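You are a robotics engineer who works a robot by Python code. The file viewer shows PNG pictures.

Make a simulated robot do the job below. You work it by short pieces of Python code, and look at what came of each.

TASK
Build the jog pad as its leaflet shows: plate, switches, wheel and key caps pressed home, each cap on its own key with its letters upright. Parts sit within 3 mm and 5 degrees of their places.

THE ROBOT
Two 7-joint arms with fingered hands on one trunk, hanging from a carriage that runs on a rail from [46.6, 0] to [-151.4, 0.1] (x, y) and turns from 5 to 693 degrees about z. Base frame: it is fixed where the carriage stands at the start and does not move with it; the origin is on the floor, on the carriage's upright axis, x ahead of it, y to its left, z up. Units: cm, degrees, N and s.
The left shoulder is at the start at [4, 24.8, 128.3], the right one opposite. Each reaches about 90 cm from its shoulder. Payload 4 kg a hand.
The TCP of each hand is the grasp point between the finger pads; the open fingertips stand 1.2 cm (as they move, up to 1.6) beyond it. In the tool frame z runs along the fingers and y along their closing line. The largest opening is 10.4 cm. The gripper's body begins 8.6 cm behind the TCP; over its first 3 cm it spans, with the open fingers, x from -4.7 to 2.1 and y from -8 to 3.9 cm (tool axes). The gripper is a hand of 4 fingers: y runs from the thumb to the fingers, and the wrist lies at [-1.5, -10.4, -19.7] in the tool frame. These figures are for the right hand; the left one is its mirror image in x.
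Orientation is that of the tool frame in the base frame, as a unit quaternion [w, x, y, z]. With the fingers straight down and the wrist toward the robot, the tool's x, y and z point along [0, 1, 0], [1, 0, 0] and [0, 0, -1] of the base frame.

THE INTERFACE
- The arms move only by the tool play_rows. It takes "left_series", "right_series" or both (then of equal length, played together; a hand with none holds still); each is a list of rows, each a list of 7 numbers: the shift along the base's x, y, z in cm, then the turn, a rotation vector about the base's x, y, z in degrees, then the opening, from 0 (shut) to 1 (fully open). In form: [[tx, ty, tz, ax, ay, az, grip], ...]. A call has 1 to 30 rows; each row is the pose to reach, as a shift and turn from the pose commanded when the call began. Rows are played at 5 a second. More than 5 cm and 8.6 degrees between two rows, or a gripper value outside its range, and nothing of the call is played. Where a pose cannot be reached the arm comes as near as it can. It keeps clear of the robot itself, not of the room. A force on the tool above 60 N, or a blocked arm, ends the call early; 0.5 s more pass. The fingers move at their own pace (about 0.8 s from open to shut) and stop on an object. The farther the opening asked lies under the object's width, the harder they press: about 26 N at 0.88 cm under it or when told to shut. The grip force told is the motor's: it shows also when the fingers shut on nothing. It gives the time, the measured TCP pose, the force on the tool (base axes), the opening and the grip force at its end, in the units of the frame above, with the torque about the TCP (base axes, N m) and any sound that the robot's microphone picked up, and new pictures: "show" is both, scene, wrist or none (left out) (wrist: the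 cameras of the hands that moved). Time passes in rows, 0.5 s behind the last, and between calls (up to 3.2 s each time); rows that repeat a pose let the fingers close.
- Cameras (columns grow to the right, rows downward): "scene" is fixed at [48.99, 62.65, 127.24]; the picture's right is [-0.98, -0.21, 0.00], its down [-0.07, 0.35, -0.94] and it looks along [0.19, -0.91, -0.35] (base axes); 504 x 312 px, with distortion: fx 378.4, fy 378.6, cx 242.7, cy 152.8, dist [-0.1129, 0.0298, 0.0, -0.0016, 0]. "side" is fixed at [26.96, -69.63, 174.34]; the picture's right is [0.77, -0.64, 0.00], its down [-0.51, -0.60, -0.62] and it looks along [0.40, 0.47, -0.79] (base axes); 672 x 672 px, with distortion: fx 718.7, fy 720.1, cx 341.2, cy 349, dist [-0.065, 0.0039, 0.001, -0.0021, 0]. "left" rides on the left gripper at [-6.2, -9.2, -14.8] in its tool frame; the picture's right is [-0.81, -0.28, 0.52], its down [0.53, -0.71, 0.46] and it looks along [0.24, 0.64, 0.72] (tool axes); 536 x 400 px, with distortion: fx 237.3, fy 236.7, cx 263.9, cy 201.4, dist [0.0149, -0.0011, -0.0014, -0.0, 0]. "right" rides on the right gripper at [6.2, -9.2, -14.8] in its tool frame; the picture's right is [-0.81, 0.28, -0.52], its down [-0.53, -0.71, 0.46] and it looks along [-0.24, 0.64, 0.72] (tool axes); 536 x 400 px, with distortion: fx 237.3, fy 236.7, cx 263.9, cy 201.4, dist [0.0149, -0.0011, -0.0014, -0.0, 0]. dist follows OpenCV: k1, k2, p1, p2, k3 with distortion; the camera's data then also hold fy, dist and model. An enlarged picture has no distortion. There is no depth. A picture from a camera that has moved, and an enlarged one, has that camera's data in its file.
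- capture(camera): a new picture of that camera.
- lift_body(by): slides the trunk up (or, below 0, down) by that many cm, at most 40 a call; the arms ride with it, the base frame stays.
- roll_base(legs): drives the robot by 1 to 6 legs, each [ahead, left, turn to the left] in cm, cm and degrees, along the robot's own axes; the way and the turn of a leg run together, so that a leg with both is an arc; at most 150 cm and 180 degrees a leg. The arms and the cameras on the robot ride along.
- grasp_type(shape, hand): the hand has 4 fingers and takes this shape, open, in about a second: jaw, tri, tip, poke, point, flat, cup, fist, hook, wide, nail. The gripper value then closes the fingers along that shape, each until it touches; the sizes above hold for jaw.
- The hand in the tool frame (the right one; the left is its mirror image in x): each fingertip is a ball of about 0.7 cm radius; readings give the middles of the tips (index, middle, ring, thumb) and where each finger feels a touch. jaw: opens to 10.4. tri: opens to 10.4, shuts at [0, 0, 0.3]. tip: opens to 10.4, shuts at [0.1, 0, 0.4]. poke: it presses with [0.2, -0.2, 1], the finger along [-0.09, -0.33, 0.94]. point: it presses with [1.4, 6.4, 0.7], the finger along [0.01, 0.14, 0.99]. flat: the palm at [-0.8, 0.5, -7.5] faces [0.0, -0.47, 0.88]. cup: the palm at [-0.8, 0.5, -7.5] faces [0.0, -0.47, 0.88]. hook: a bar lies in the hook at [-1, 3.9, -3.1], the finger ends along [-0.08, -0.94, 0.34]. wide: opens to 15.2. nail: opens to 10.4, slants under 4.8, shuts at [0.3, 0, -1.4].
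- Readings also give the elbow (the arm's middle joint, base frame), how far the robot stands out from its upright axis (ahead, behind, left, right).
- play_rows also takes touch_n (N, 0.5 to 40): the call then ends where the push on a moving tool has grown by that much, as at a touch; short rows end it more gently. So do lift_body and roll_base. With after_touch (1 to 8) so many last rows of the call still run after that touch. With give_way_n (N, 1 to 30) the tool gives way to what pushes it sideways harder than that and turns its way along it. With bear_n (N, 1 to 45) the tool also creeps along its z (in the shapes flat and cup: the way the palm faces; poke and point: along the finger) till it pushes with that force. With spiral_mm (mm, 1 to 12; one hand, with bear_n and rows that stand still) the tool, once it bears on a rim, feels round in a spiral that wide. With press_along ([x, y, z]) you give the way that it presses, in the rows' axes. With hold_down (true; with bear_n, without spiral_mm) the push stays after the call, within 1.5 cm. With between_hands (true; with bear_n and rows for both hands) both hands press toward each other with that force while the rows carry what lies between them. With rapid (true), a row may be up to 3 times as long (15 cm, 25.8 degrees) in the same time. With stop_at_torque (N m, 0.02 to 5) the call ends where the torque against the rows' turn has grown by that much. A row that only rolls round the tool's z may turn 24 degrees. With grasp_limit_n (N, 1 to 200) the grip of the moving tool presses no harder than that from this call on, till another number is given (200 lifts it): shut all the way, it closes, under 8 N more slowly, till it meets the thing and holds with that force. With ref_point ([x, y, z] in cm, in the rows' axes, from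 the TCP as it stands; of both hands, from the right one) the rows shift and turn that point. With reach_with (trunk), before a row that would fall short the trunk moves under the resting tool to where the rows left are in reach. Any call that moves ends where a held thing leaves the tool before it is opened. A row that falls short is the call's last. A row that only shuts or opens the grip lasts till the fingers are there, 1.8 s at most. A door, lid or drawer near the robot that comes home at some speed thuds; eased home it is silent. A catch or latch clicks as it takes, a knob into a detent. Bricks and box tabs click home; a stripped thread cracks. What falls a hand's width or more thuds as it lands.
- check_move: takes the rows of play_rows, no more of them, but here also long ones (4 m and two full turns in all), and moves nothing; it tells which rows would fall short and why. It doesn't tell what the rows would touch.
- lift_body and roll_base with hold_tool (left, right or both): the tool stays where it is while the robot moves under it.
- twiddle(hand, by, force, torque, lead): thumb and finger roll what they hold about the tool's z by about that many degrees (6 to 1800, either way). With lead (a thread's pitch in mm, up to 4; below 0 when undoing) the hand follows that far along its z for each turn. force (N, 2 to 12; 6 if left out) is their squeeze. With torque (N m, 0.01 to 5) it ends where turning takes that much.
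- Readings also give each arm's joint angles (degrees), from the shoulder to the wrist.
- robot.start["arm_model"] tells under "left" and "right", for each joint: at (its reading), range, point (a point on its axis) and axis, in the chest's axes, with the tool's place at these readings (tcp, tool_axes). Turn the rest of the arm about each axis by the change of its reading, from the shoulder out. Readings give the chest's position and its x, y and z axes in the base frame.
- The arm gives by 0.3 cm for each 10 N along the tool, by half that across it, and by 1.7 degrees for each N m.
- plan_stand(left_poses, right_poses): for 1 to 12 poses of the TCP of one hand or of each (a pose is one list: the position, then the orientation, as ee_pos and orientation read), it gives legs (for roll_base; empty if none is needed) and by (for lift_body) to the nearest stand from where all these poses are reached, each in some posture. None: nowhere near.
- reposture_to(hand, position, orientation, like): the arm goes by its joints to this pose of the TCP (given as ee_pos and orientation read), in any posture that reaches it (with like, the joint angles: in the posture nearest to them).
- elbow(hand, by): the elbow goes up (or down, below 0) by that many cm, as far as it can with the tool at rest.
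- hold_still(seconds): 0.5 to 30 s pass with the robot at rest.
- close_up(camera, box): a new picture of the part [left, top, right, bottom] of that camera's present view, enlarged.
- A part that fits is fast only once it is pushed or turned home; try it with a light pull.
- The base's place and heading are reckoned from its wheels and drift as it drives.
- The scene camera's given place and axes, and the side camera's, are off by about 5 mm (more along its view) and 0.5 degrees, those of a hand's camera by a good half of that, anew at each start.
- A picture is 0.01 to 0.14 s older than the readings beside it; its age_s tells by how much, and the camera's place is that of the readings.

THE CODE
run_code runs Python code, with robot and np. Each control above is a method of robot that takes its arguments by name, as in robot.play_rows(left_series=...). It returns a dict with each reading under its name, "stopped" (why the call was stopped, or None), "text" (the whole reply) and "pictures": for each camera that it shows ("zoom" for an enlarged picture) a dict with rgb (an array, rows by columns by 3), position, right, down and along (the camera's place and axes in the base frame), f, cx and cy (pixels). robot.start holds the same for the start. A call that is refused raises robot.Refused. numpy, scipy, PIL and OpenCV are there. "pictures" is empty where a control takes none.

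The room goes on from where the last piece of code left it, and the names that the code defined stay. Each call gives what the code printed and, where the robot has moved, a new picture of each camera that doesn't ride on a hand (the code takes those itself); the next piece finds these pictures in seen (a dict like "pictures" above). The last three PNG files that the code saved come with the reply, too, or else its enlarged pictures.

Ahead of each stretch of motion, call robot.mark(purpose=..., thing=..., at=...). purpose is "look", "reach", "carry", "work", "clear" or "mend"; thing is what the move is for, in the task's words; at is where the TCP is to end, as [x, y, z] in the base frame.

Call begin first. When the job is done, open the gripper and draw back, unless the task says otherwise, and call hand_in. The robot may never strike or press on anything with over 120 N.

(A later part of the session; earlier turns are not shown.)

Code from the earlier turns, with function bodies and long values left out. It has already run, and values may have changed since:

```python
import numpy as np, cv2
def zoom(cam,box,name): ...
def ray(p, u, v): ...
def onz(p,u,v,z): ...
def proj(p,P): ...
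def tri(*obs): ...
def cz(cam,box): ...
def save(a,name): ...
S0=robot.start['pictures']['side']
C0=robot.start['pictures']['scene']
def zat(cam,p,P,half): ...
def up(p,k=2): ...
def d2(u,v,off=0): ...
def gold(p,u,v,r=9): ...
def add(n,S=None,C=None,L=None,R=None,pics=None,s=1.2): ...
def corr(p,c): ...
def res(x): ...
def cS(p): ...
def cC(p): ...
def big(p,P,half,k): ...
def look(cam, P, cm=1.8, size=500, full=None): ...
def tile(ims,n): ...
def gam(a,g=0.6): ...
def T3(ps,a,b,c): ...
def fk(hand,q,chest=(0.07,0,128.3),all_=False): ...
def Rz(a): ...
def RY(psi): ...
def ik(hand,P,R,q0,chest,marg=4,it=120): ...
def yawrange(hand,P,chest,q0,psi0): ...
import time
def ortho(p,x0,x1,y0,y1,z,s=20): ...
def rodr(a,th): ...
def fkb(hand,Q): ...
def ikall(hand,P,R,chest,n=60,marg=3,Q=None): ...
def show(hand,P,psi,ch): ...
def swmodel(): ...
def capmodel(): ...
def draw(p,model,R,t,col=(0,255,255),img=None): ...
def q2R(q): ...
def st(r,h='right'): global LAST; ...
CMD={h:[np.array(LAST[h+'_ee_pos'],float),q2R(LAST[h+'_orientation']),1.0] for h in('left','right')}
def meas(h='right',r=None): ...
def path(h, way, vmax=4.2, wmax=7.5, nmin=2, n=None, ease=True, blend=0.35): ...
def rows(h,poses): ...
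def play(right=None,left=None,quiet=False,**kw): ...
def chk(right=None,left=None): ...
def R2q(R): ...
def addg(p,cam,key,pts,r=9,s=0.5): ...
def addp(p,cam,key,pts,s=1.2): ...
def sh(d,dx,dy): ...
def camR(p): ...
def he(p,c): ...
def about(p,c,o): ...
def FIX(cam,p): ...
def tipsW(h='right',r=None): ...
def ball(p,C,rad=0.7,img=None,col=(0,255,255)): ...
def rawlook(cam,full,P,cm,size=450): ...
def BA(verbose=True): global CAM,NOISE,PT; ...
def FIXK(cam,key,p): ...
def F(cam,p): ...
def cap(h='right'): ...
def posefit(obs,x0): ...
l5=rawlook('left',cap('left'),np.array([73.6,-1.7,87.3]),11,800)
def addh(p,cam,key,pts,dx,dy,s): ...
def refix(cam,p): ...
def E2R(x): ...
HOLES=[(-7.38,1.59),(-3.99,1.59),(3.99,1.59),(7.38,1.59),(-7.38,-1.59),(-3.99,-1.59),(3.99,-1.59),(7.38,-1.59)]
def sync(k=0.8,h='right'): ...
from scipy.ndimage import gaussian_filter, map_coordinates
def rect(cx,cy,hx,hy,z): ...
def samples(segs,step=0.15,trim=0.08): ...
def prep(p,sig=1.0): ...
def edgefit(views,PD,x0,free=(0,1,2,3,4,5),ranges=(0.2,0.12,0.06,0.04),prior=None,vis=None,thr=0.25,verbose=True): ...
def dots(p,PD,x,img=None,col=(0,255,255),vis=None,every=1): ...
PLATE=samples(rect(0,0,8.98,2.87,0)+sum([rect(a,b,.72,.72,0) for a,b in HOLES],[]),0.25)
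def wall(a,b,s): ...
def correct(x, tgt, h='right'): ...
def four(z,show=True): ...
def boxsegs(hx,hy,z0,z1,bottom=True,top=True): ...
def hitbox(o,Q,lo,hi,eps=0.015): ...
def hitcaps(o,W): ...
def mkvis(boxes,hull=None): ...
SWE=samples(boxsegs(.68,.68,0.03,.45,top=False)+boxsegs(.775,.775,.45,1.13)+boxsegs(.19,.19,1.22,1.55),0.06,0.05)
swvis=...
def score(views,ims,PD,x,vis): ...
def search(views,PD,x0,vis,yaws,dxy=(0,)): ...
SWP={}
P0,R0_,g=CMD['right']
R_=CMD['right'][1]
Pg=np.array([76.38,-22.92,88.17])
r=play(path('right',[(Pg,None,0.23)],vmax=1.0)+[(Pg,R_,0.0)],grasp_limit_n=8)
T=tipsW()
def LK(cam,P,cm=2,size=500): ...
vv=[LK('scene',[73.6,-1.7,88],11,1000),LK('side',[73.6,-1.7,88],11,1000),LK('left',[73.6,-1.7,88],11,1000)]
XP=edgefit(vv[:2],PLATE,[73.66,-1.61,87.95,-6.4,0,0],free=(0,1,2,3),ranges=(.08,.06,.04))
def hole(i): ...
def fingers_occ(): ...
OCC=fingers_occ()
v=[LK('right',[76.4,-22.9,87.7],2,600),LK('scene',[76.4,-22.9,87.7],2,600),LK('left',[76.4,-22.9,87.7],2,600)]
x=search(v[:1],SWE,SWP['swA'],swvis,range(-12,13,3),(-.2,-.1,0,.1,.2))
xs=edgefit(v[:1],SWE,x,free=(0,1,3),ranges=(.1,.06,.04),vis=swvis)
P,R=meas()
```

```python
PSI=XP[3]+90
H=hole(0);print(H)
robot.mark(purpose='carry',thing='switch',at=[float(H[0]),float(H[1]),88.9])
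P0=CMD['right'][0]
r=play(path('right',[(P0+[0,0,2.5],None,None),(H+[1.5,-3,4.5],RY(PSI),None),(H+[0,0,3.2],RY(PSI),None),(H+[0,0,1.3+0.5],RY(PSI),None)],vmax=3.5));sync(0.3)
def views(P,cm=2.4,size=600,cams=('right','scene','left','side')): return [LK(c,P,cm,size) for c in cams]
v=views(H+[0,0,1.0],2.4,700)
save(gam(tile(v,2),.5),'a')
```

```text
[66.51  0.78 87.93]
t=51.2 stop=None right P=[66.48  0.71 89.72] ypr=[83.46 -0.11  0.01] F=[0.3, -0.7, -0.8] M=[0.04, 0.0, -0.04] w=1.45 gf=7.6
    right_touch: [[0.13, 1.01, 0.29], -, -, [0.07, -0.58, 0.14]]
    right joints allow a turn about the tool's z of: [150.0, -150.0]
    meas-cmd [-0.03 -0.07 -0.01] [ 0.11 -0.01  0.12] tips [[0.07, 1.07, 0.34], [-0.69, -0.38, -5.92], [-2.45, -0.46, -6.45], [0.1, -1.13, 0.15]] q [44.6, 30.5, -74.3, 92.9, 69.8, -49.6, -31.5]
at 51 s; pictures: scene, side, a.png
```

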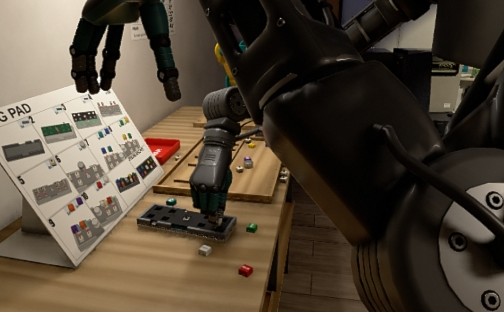

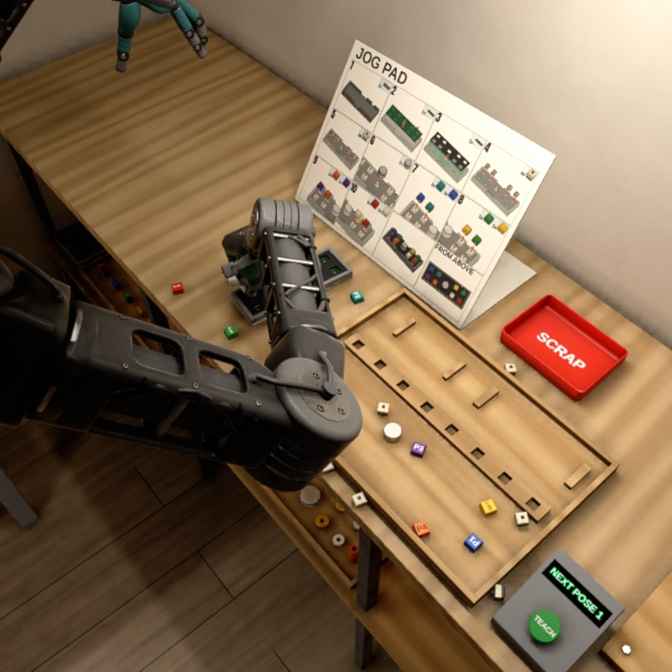

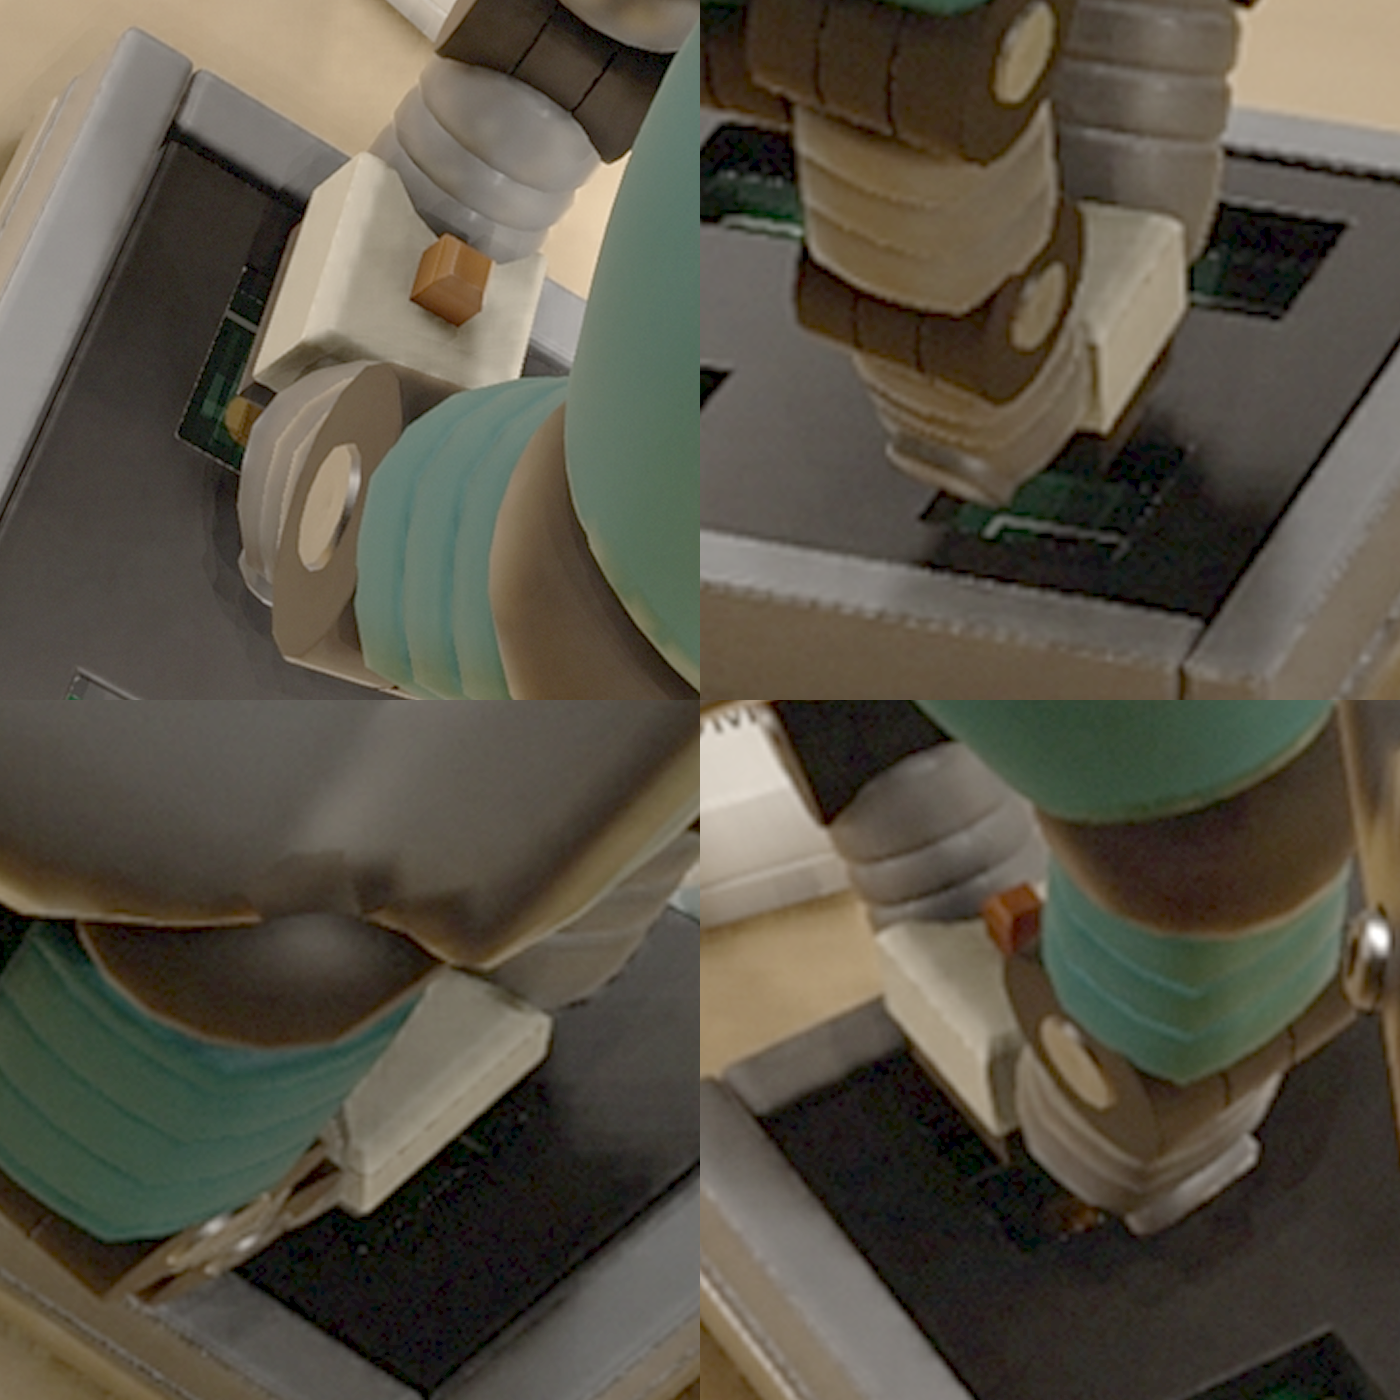

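```python
def fingers_occ(k=1.0):
    P,R=meas();t=np.array(LAST['right_fingertips']);w=lambda v:R@np.array(v,float)+P
    a=t[0];b=t[3]
    return [(w(a),w(a+[0.1,0.9,-1.5]),0.68*k),(w(a+[0.1,0.9,-1.5]),w(a+[0.4,1.8,-3.8]),0.8*k),(w(a+[0.4,1.8,-3.8]),w(a+[0.8,1.2,-7.5]),0.9*k),(w(b),w(b+[0,-0.9,-1.8]),0.74*k),(w(b+[0,-0.9,-1.8]),w(b+[0,-1.3,-4.4]),0.88*k),(w([0.2,-2.5,-5.8]),w([0,-2.5,-8.5]),1.5*k),(w([-1,1,-9]),w([-1.3,-6,-14]),3.0*k)]
def occvis(p,x,Q): return ~hitcaps(p['position'],Q@E2R(x).T+x[:3])
REG=tuple(np.vstack([a,b+[0,0,0.03]*(k==0) if 0 else b]) for k,(a,b) in enumerate(zip(PLATE,PLATE)))
REGM=samples(rect(0,0,8.98,2.87,0)[:0]+sum([rect(a,b,.72,.72,0) for a,b in HOLES],[])+[(a+[0.03,0.03,0.03],b+[0.03,0.03,0.03]) for a,b in wall(-9.1,-1.8,1)+wall(-9.1,-1.8,-1)+wall(1.8,9.1,-1)+wall(1.8,5,1)+wall(6.4,9.1,1)+[(np.array([x,-3.,0]),np.array([x,3.,0])) for x in(-9.65,-9.1,9.1,9.65)]],0.12)
def register(cam,C,model=None,show=None):
    global OCC
    OCC=fingers_occ(1.15);model=model or REGM
    w=LK(cam,C,8 if cam=='right' else 11,900)
    x=edgefit([w],model,XP,free=(0,1,2,3),ranges=(.25,.15,.1,.06,.04),prior=[.12,.12,.12,.2,1,1],vis=occvis,verbose=False)
    if show: save(dots(w,model,x,vis=occvis),show)
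    dR=E2R(XP)@E2R(x).T
    def fix(p):
        q=dict(p);q['position']=XP[:3]+dR@(p['position']-x[:3])
        for k in('right','down','along'):q[k]=dR@p[k]
        return q
    print(cam,'registered by',(XP-x)[:4])
    return fix
fr=register('right',H,show='b');fl=register('left',XP[:3])
vr=[fr(v[0]),v[1],fl(v[2]),v[3]]
S=lambda a,b,z:np.array([a*.775,b*.775,z])
obs=[(vr[0],S(-1,1,1.13),(357,160)),(vr[0],S(-1,-1,1.13),(303,338)),(vr[0],S(1,1,1.13),(545,255)),(vr[0],S(-1,1,.45),(312,195)),(vr[0],S(-1,-1,.45),(253,374)),(vr[0],np.array([0,0,1.55]),(468,268)),
(vr[1],S(-1,-1,1.13),(486,228)),(vr[1],S(-1,1,1.13),(400,340)),(vr[1],S(-1,1,.45),(403,432)),(vr[1],S(-1,-1,.45),(487,308)),
(vr[2],S(-1,-1,1.13),(550,320)),(vr[2],S(-1,1,1.13),(360,475)),(vr[2],S(-1,-1,.45),(549,352)),(vr[2],S(-1,1,.45),(360,514)),
(vr[3],S(-1,1,1.13),(178,237)),(vr[3],S(-1,-1,1.13),(292,358)),(vr[3],S(-1,1,.45),(185,305)),(vr[3],S(-1,-1,.45),(300,435))]
x0,e=posefit(obs,[*(H+[0,0,.5]),XP[3],0,0]);print(x0,e.tolist())
OCC=fingers_occ(1.0)
xs=edgefit(vr,SWE,x0,ranges=(.08,.05,.04),vis=swvis)
print('rel hole',(xs[:3]-H)@Rz(XP[3]),xs[3]-XP[3]);P,R=meas();print('in tool',(xs[:3]-P)@R)
save(tile([dots(p,SWE,xs,vis=swvis) for p in vr],2),'a')
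```

```text
right registered by [-0.17 -0.07  0.15  0.  ]
left registered by [ 0.   -0.    0.02 -0.14]
[66.55  0.91 88.56 -5.98  0.43 -3.78] [[10.1, -9.2], [-0.3, -0.7], [5.8, 6.7], [5.9, -3.6], [-0.8, 1.6], [-3.0, 5.7], [-5.1, -4.8], [1.3, 10.0], [3.7, 3.4], [-1.1, -0.5], [-2.2, -7.7], [6.1, 0.7], [-6.9, -3.8], [2.8, -4.7], [-6.9, 0.3], [-9.9, 6.8], [0.2, 4.8], [-4.2, 2.3]]
fit [66.54  0.91 88.58 -5.8   0.05 -3.96] inliers [136, 107, 56, 118]
rel hole [0.01 0.13 0.65] 0.8569548316330726
in tool [-0.04  0.2   1.14]
at 51 s; pictures: b.png, a.png
```

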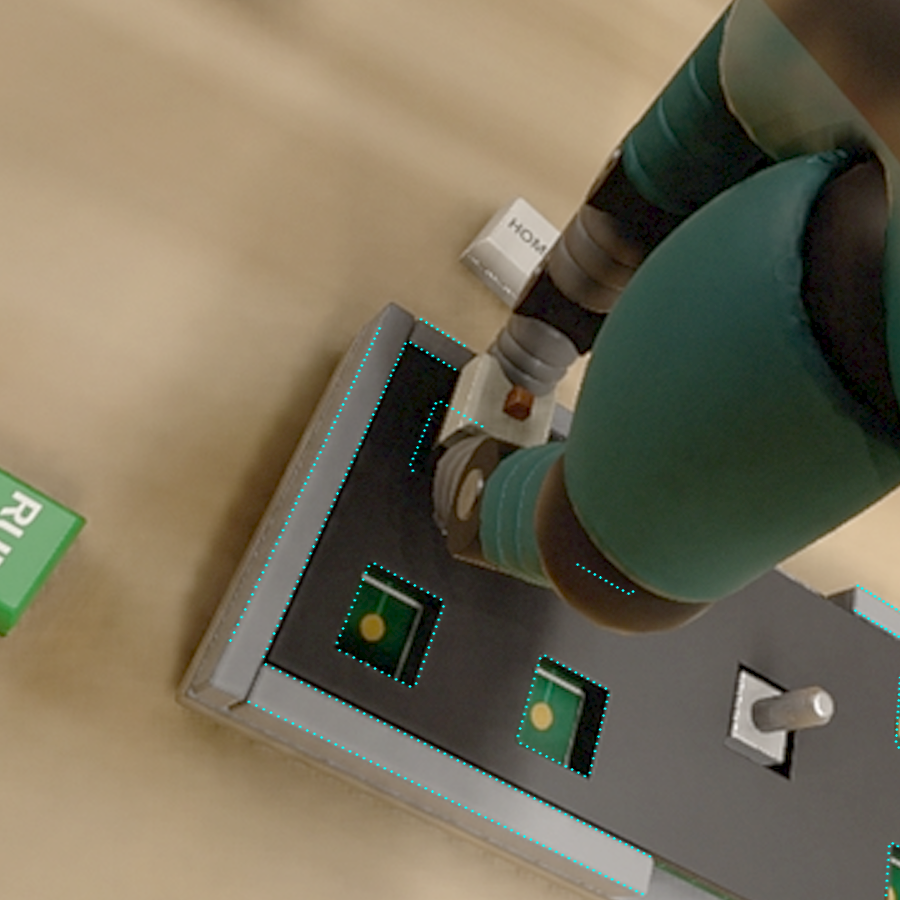

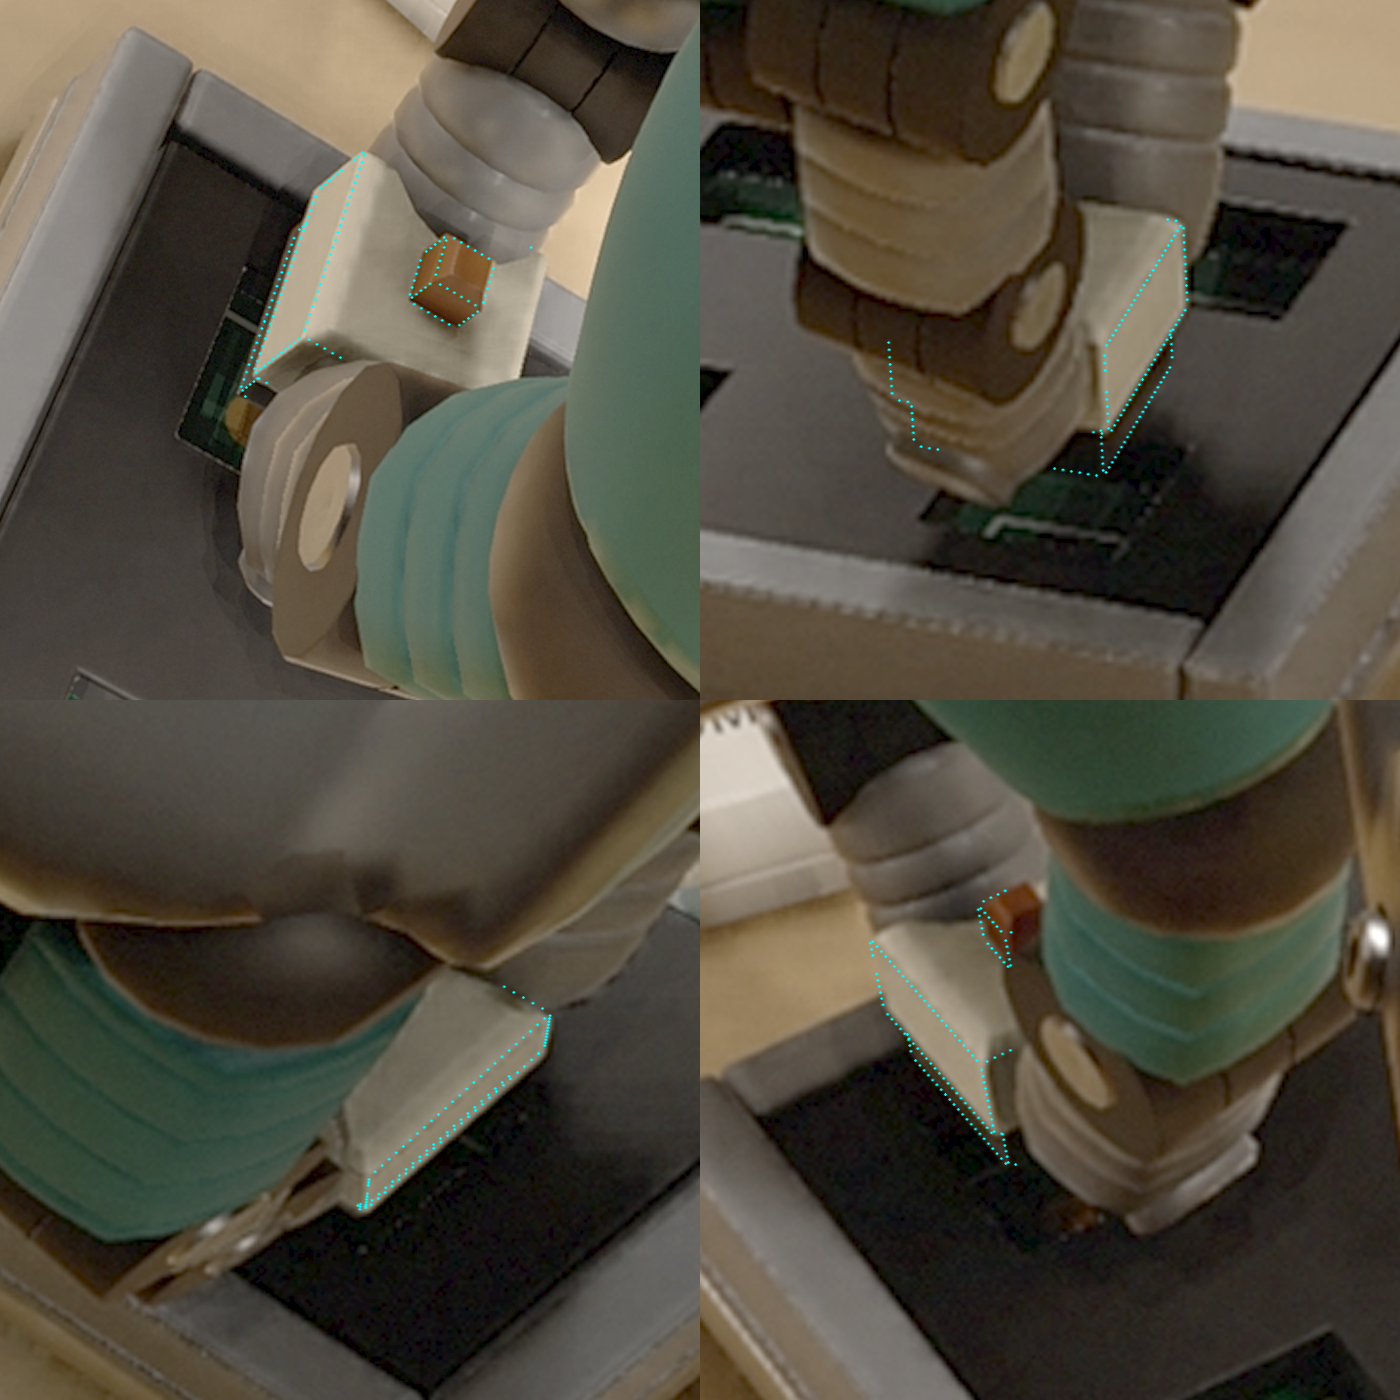

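```python
Pt,Rt=correct(xs,np.array([*H,XP[3],0,0]));print(Pt)
r=play([(Pt+[0,0,z],Rt,0.0) for z in(0.5,0.4,0.2,0.0,-0.15,-0.3,-0.45,-0.55)],touch_n=3)
def measure(model,vis,x0,C,prior=None,free=(0,1,2,3,4,5),ranges=(.15,.1,.06,.04),cm=2.2,reg=None,show='a',cams=('right','scene','left','side')):
    global OCC
    v=views(C,cm,560,cams)
    if 'right' in cams:
        fr=register('right',C,reg);v[cams.index('right')]=fr(v[cams.index('right')])
    if 'left' in cams:
        fl=register('left',XP[:3],reg);v[cams.index('left')]=fl(v[cams.index('left')])
    OCC=fingers_occ(1.0)
    x=edgefit(v,model,x0,free=free,ranges=ranges,vis=vis,prior=prior)
    if show: save(tile([dots(p,model,x,vis=vis) for p in v],2),show)
    return x,v
x0=np.array([H[0],H[1],meas()[0][2]-1.14,XP[3],0,0])
xs,v=measure(SWE,swvis,x0,H+[0,0,.6],prior=[.2,.2,.2,5,5,5])
print('rel hole',(xs[:3]-H)@Rz(XP[3]),xs[3]-XP[3])
```

```text
[66.46  0.55 89.06]
t=52.7 stop=stopped in row 5 (right hand): the force on the tool changed by as much as was asked; the commanded pose now lies on the row's line, as far along as the tool got right P=[66.39  0.55 89.3 ] ypr=[82.76 -3.9   0.13] F=[0.2, 0.2, 0.2] M=[0.0, 0.0, -0.02] w=1.27 gf=8.0
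    right_touch: [[0.13, 0.94, 0.38], -, -, [0.11, -0.71, 0.18]]
    right joints allow a turn about the tool's z of: [140.0, -150.0]
    stopped in row 5 (right hand): the force on the tool changed by as much as was asked; the commanded pose now lies on the row's line, as far along as the tool got
    meas-cmd [-0.07 -0.    0.79] [-0.08  0.13  0.25] tips [[0.17, 0.95, 0.31], [-0.69, -0.38, -5.92], [-2.54, -0.44, -6.61], [0.0, -1.24, 0.23]] q [42.2, 32.3, -72.9, 93.2, 72.6, -45.7, -35.3]
right registered by [-0.13 -0.07  0.08  0.11]
left registered by [ 0.01 -0.    0.01 -0.18]
fit [66.4   0.78 88.14 -2.76  5.86 -0.76] inliers [85, 85, 68, 87]
rel hole [-0.12 -0.01  0.21] 3.892606684387463
at 53 s; pictures: scene, side, a.png
```

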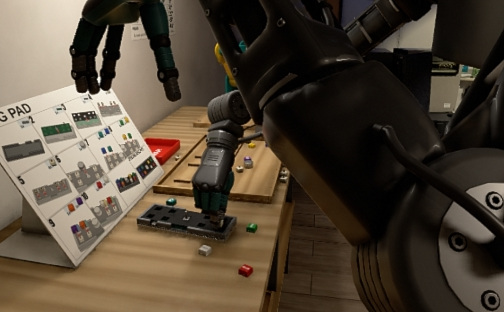

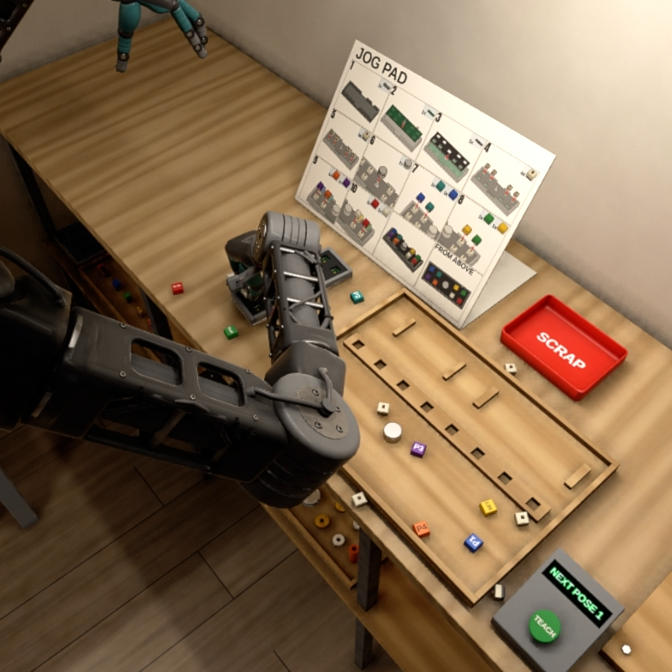

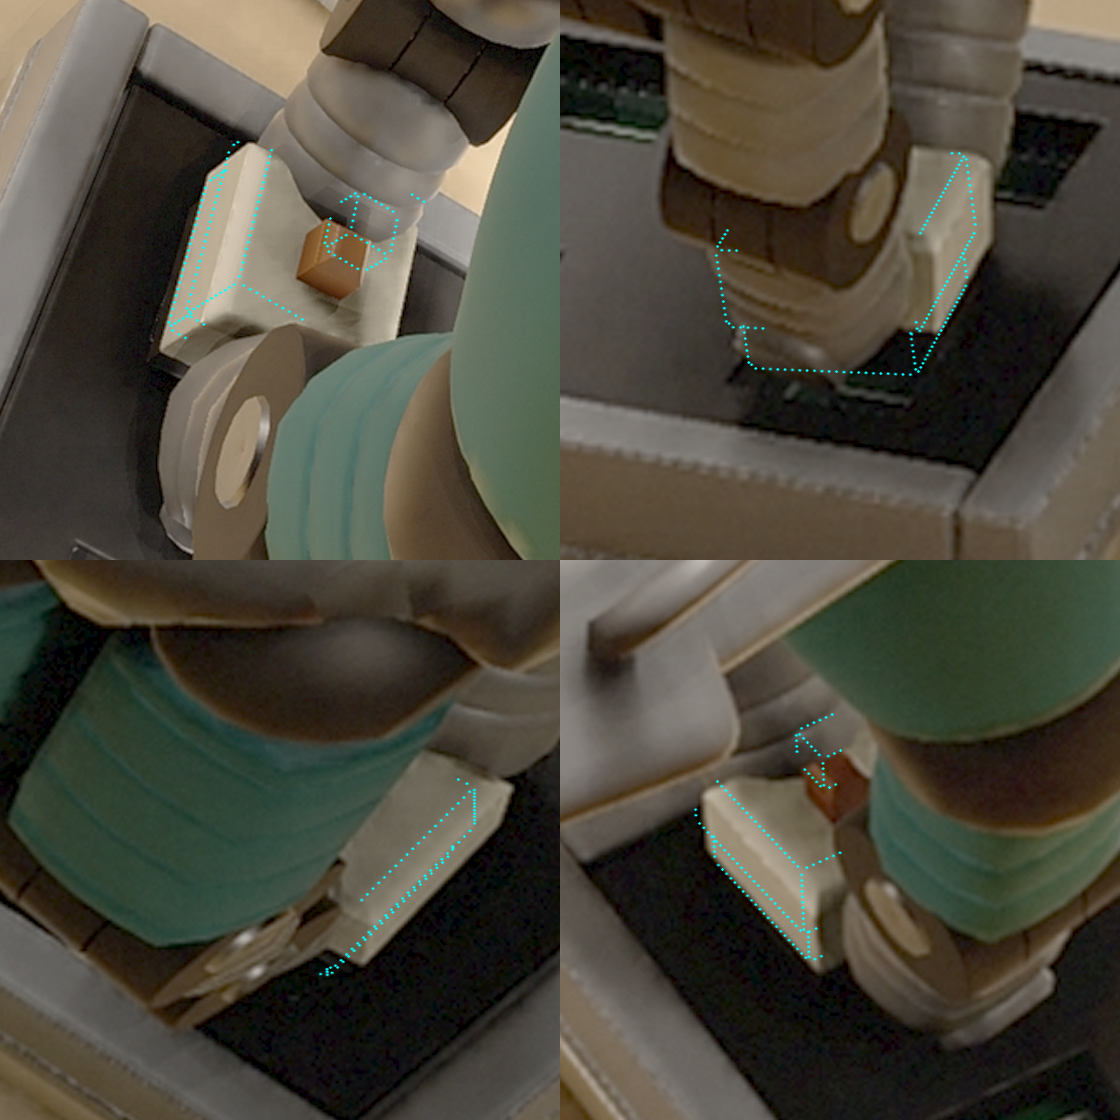

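```python
from scipy.optimize import minimize
class Sc:
    def __init__(s,views,PD,x0,vis,sig=0.025):
        s.d=[];s.PD=PD
        for p in views:
            k=p['f']/((np.array(x0[:3])-p['position'])@p['along']);a=np.log(p['rgb']/255.+0.04)
            gx=np.stack([gaussian_filter(a[...,c],sig*k,order=(0,1)) for c in range(3)],-1)*sig*k;gy=np.stack([gaussian_filter(a[...,c],sig*k,order=(1,0)) for c in range(3)],-1)*sig*k
            J=np.stack([(gx*gx).sum(-1),(gx*gy).sum(-1),(gy*gy).sum(-1)],-1).astype(np.float32)
            m=vis(p,np.array(x0),PD[0])
            if m.sum()>5:s.d.append((p,J,PD[0][m],PD[1][m]))
    def many(s,x,T):
        R=E2R(x);tot=np.zeros(len(T))
        for p,J,Q,D in s.d:
            W=Q@R.T+x[:3];uv=proj(p,W);t=proj(p,W+0.01*D@R.T)-uv;t/=np.linalg.norm(t,axis=1)[:,None];nx,ny=-t[:,1],t[:,0]
            U=proj(p,(W[None]+T[:,None]).reshape(-1,3)).reshape(len(T),len(W),2).astype(np.float32)
            j=cv2.remap(J,U[...,0],U[...,1],cv2.INTER_LINEAR)
            gn=j[...,0]*nx*nx+2*j[...,1]*nx*ny+j[...,2]*ny*ny;gt=j[...,0]+j[...,2]-gn
            g=np.sqrt(np.clip(gn-gt,0,None));tot+=(g/(g+0.06)).sum(1)
        return tot
def coarse(views,PD,x0,vis,span=(.36,.36,.36),rots=((0,0,0),),step=0.06,free=(0,1,2,3,4,5),prior=(.4,.4,.4,8,8,8)):
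    x0=np.array(x0,float);sc=Sc(views,PD,x0,vis,0.035);prior=np.array(prior,float)
    ax=[np.arange(-s,s+1e-6,step) if s>0 else np.zeros(1) for s in span];T=np.stack(np.meshgrid(*ax,indexing='ij'),-1).reshape(-1,3);c=[]
    for ro in rots:
        x=x0+[0,0,0,*ro];x[:3]+=(E2R(x0)-E2R(x))@np.array([0,0,.8]);v=sc.many(x,T)
        for i in np.argsort(-v)[:2]: c.append((v[i],x+[*T[i],0,0,0]))
    c.sort(key=lambda a:-a[0]);sc=Sc(views,PD,c[0][1],vis,0.025);free=list(free);un=np.array([.05,.05,.05,2,2,2]);out=[]
    for _,x in c[:3]:
        def mk(y):
            z=x.copy();z[free]+=y*un[free];z[:3]+=((E2R(x)-E2R(z))@np.array([0,0,.8]))*(2 in free);return z
        f=lambda y:-sc.many(mk(y),np.zeros((1,3)))[0]+2*(((mk(y)-x0)/prior)**2).sum()
        o=minimize(f,np.zeros(len(free)),method='Nelder-Mead',options=dict(initial_simplex=np.vstack([np.zeros(len(free)),np.eye(len(free))]),xatol=.05,fatol=.05,maxfev=400))
        out.append((o.fun,mk(o.x)))
    out.sort(key=lambda a:a[0]);return out[0][1]
ROTS=[(a,b,c) for a in(-5,0,5) for b in(-6,0,6) for c in(-5,0,5)]
t=time.time();x1=coarse(v,SWE,x0,swvis,rots=ROTS);print(x1,time.time()-t)
xs=edgefit(v,SWE,x1,ranges=(.05,.035),vis=swvis)
print('rel hole',(xs[:3]-H)@Rz(XP[3]),xs[3]-XP[3])
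save(tile([dots(p,REGM,XP,dots(p,SWE,xs,vis=swvis),(255,0,255),occvis) for p in v],2),'a')
```

```text
[66.36  0.52 88.02 -2.85  1.05  0.48] 6.513674259185791
fit [66.37  0.56 88.04 -2.11  0.62  2.1 ] inliers [159, 108, 59, 123]
rel hole [-0.12 -0.23  0.11] 4.546663833467166
at 53 s; pictures: a.png
```

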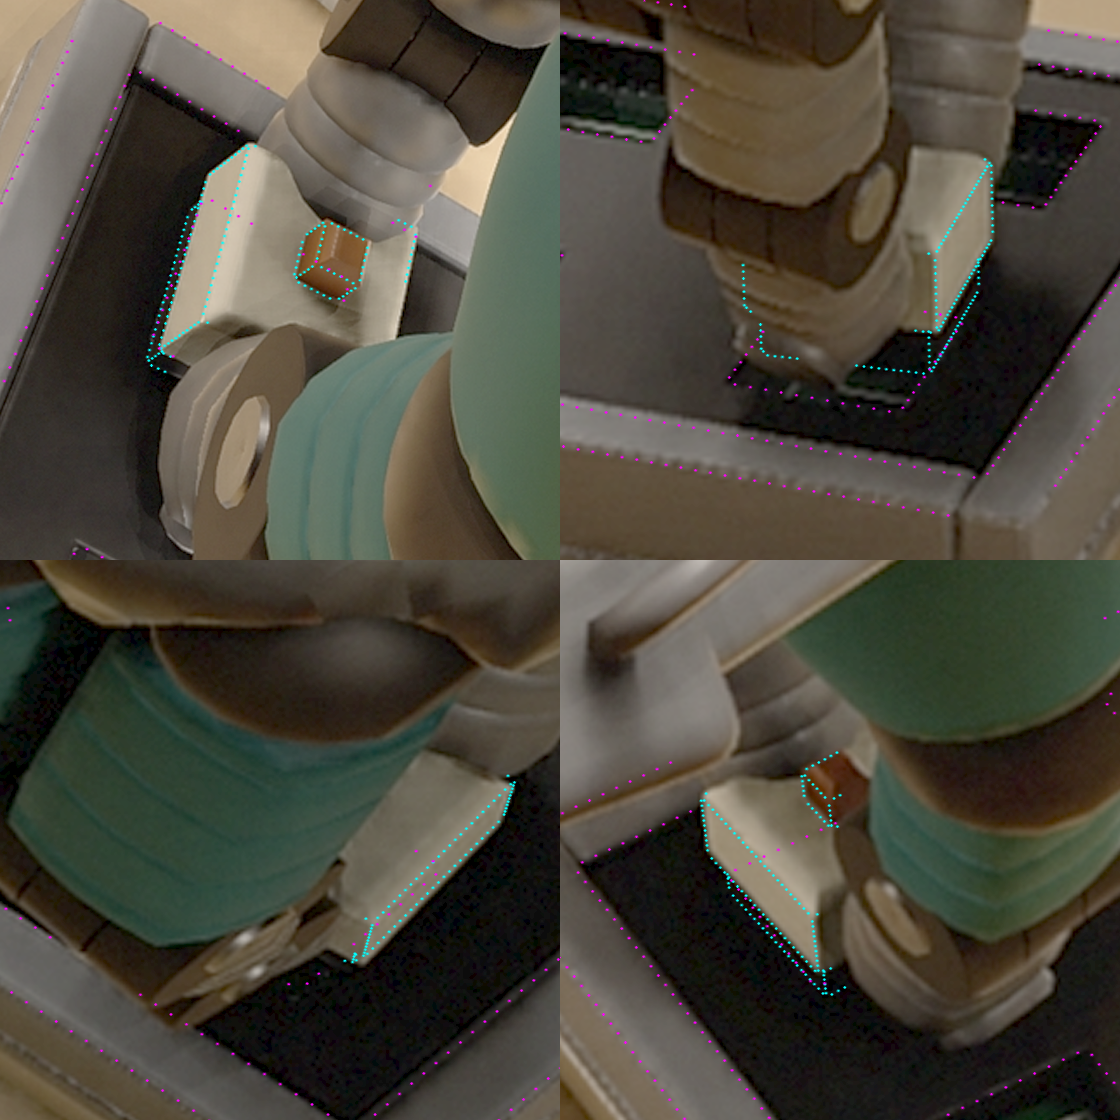

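```python
def measure(model,vis,x0,C,span=(.24,.24,.24),rots=None,cm=2.2,reg=None,show='a',cams=('right','scene','left','side'),free=(0,1,2,3,4,5)):
    global OCC
    v=views(C,cm,560,cams)
    for c,cc in(('right',C),('left',XP[:3])):
        if c in cams: v[cams.index(c)]=register(c,cc,reg)(v[cams.index(c)])
    OCC=fingers_occ(1.0)
    x=coarse(v,model,x0,vis,span,rots or ROTS,free=free)
    x=edgefit(v,model,x,ranges=(.05,.035),vis=vis,free=free,prior=[.3,.3,.3,6,6,6])
    if show: save(tile([dots(p,model,x,vis=vis) for p in v],2),show)
    return x,v
def rel(x,H): print('rel',(x[:3]-H)@Rz(XP[3]),'yaw %.1f pitch %.1f roll %.1f'%((x[3]-XP[3]+180)%360-180,x[4],x[5]))
Pt,Rt=correct(xs,np.array([*(H+[0,0,0.14]),XP[3],0,0.8]))
r=play([(Pt,Rt,0.0),(Pt,Rt,0.0)])
xs,v=measure(SWE,swvis,[*(H+[0,0,.14]),XP[3],0,0],H+[0,0,.7]);rel(xs,H)
```

```text
t=53.2 stop=None right P=[66.57  0.65 89.32] ypr=[78.31 -2.64 -1.  ] F=[0.0, 0.1, 0.0] M=[-0.01, 0.0, 0.02] w=1.27 gf=7.6
    right_touch: [[0.2, 0.94, 0.36], -, -, [0.09, -0.65, 0.21]]
    right joints allow a turn about the tool's z of: [140.0, -160.0]
    meas-cmd [ 0.05 -0.15 -0.01] [-0.1  -0.38  0.02] tips [[0.17, 0.95, 0.31], [-0.69, -0.38, -5.92], [-2.54, -0.44, -6.61], [0.0, -1.24, 0.23]] q [41.9, 32.2, -73.3, 95.2, 64.9, -45.1, -25.9]
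right registered by [-0.14  0.02  0.14  0.08]
left registered by [-0.    0.01  0.03 -0.14]
fit [66.51  0.9  88.11 -6.42  0.13  0.6 ] inliers [181, 123, 35, 110]
rel [-0.01  0.12  0.18] yaw 0.2 pitch 0.1 roll 0.6
at 53 s; pictures: scene, side, a.png
```

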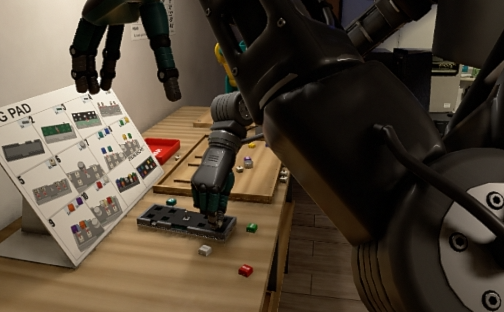

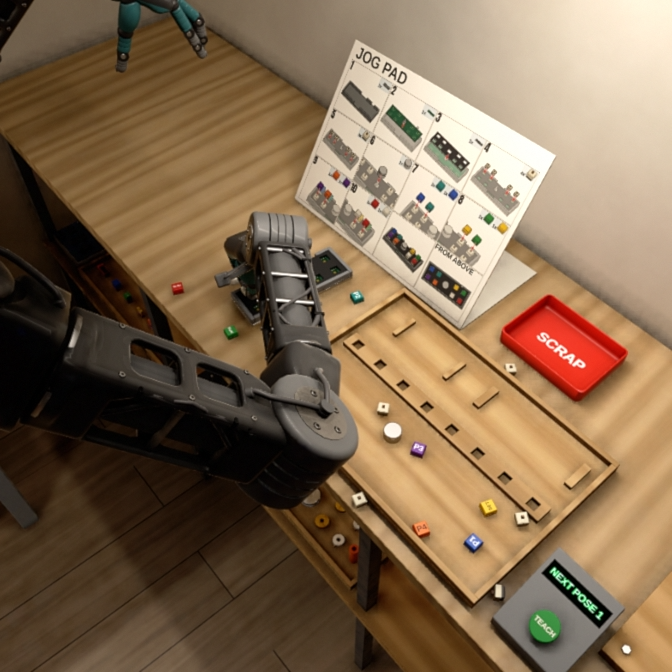

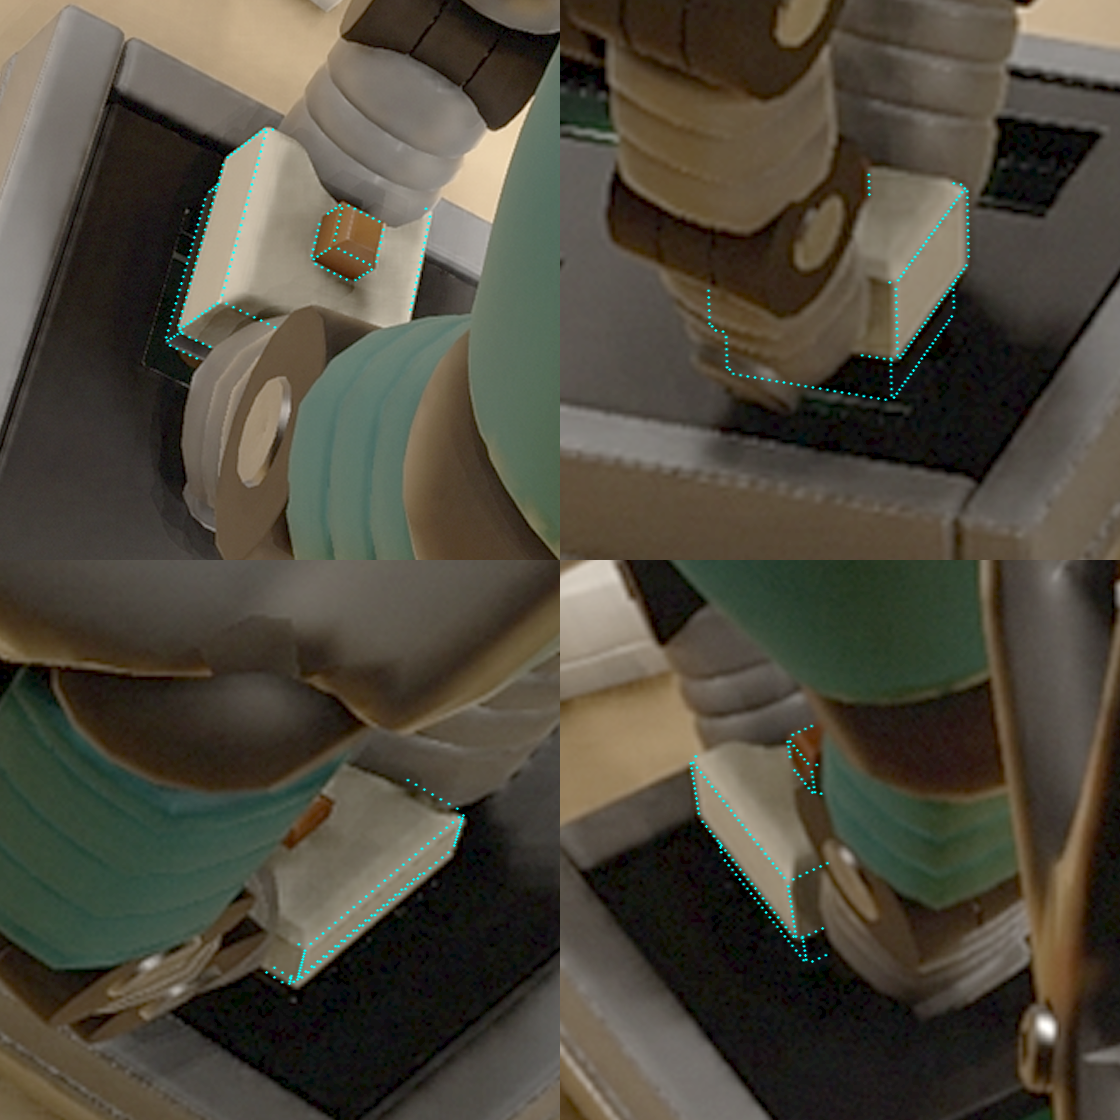

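```python
Pt,Rt=correct(xs,np.array([*(H+[0,0.01,0]),xs[3],xs[4],xs[5]]))
r=play([(Pt+[0,0,z],Rt,0.0) for z in(0.16,0.08,-0.05,-0.2,-0.35,-0.45)],touch_n=5)
xs,v=measure(SWE,swvis,[*(H+[0,0,-.1]),XP[3],0,0],H+[0,0,.6]);rel(xs,H)
```

```text
t=54.7 stop=stopped in row 5 (right hand): the force on the tool changed by as much as was asked; the commanded pose now lies on the row's line, as far along as the tool got right P=[66.61  0.63 89.25] ypr=[78.32 -2.64 -1.  ] F=[0.5, -1.2, 0.8] M=[-0.05, 0.01, 0.0] w=0.89 gf=7.7
    right_touch: [[0.12, 0.94, 0.43], -, -, [0.19, -0.8, 0.47]]
    right joints allow a turn about the tool's z of: [140.0, -160.0]
    stopped in row 5 (right hand): the force on the tool changed by as much as was asked; the commanded pose now lies on the row's line, as far along as the tool got
    meas-cmd [ 0.08 -0.05  0.56] [-0.1  -0.38  0.03] tips [[0.09, 1.09, 0.36], [-0.69, -0.38, -5.92], [-2.54, -0.44, -6.61], [0.06, -1.12, 0.33]] q [41.8, 32.4, -73.3, 95.2, 65.1, -45.1, -26.1]
right registered by [-0.26 -0.05  0.1   0.06]
left registered by [ 0.01 -0.01  0.   -0.18]
fit [ 66.44   0.8   87.94 -10.85   0.23   1.48] inliers [149, 133, 114, 133]
rel [-0.08  0.01  0.01] yaw -4.2 pitch 0.2 roll 1.5
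at 55 s; pictures: scene, side, a.png
```

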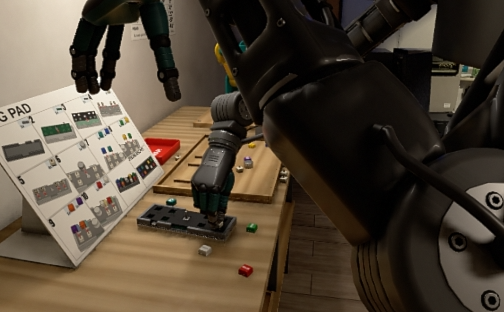

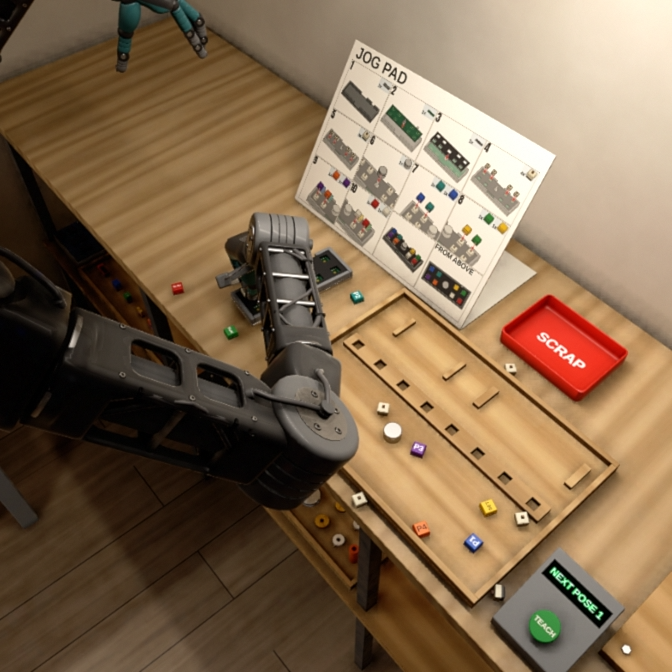

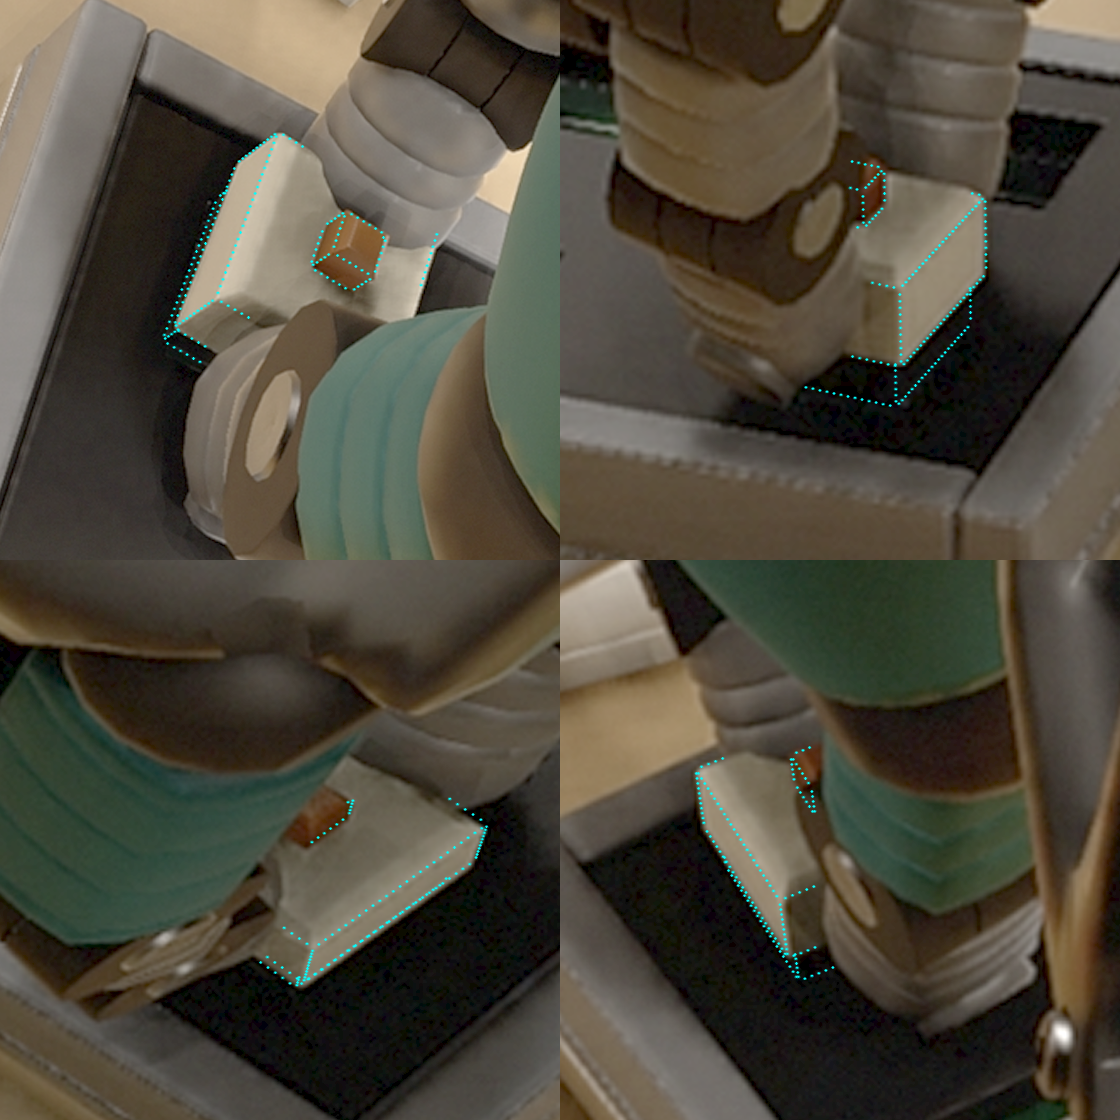

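```python
Pt,Rt=correct(xs,np.array([*(H+[-0.01,0.0,0]),XP[3],0,0.5]))
r=play([(Pt+[0,0,z],Rt,0.0) for z in(0.02,0.0,-0.1,-0.18)])
xs,v=measure(SWE,swvis,[*(H+[0,0,-.1]),XP[3],0,0],H+[0,0,.6]);rel(xs,H)
```

```text
t=55.7 stop=None right P=[66.63  0.64 89.22] ypr=[82.22 -1.79 -1.03] F=[-0.4, -0.4, 4.7] M=[-0.05, 0.02, -0.02] w=0.88 gf=7.7
    right_touch: [[0.0, 0.84, 0.42], -, -, [0.24, -0.98, 0.66]]
    right joints allow a turn about the tool's z of: [140.0, -150.0]
    meas-cmd [-0.05 -0.    0.16] [ 0.16  0.19 -0.3 ] tips [[0.09, 1.09, 0.36], [-0.69, -0.38, -5.92], [-2.54, -0.44, -6.61], [0.06, -1.12, 0.33]] q [43.0, 31.5, -73.8, 93.5, 68.8, -46.7, -31.6]
right registered by [-0.21 -0.08  0.01  0.09]
left registered by [ 0.01 -0.01  0.01 -0.17]
fit [66.45  0.77 87.92 -7.64 -0.87  0.04] inliers [163, 135, 59, 143]
rel [-0.07 -0.01 -0.01] yaw -1.0 pitch -0.9 roll 0.0
at 56 s; pictures: scene, side, a.png
```

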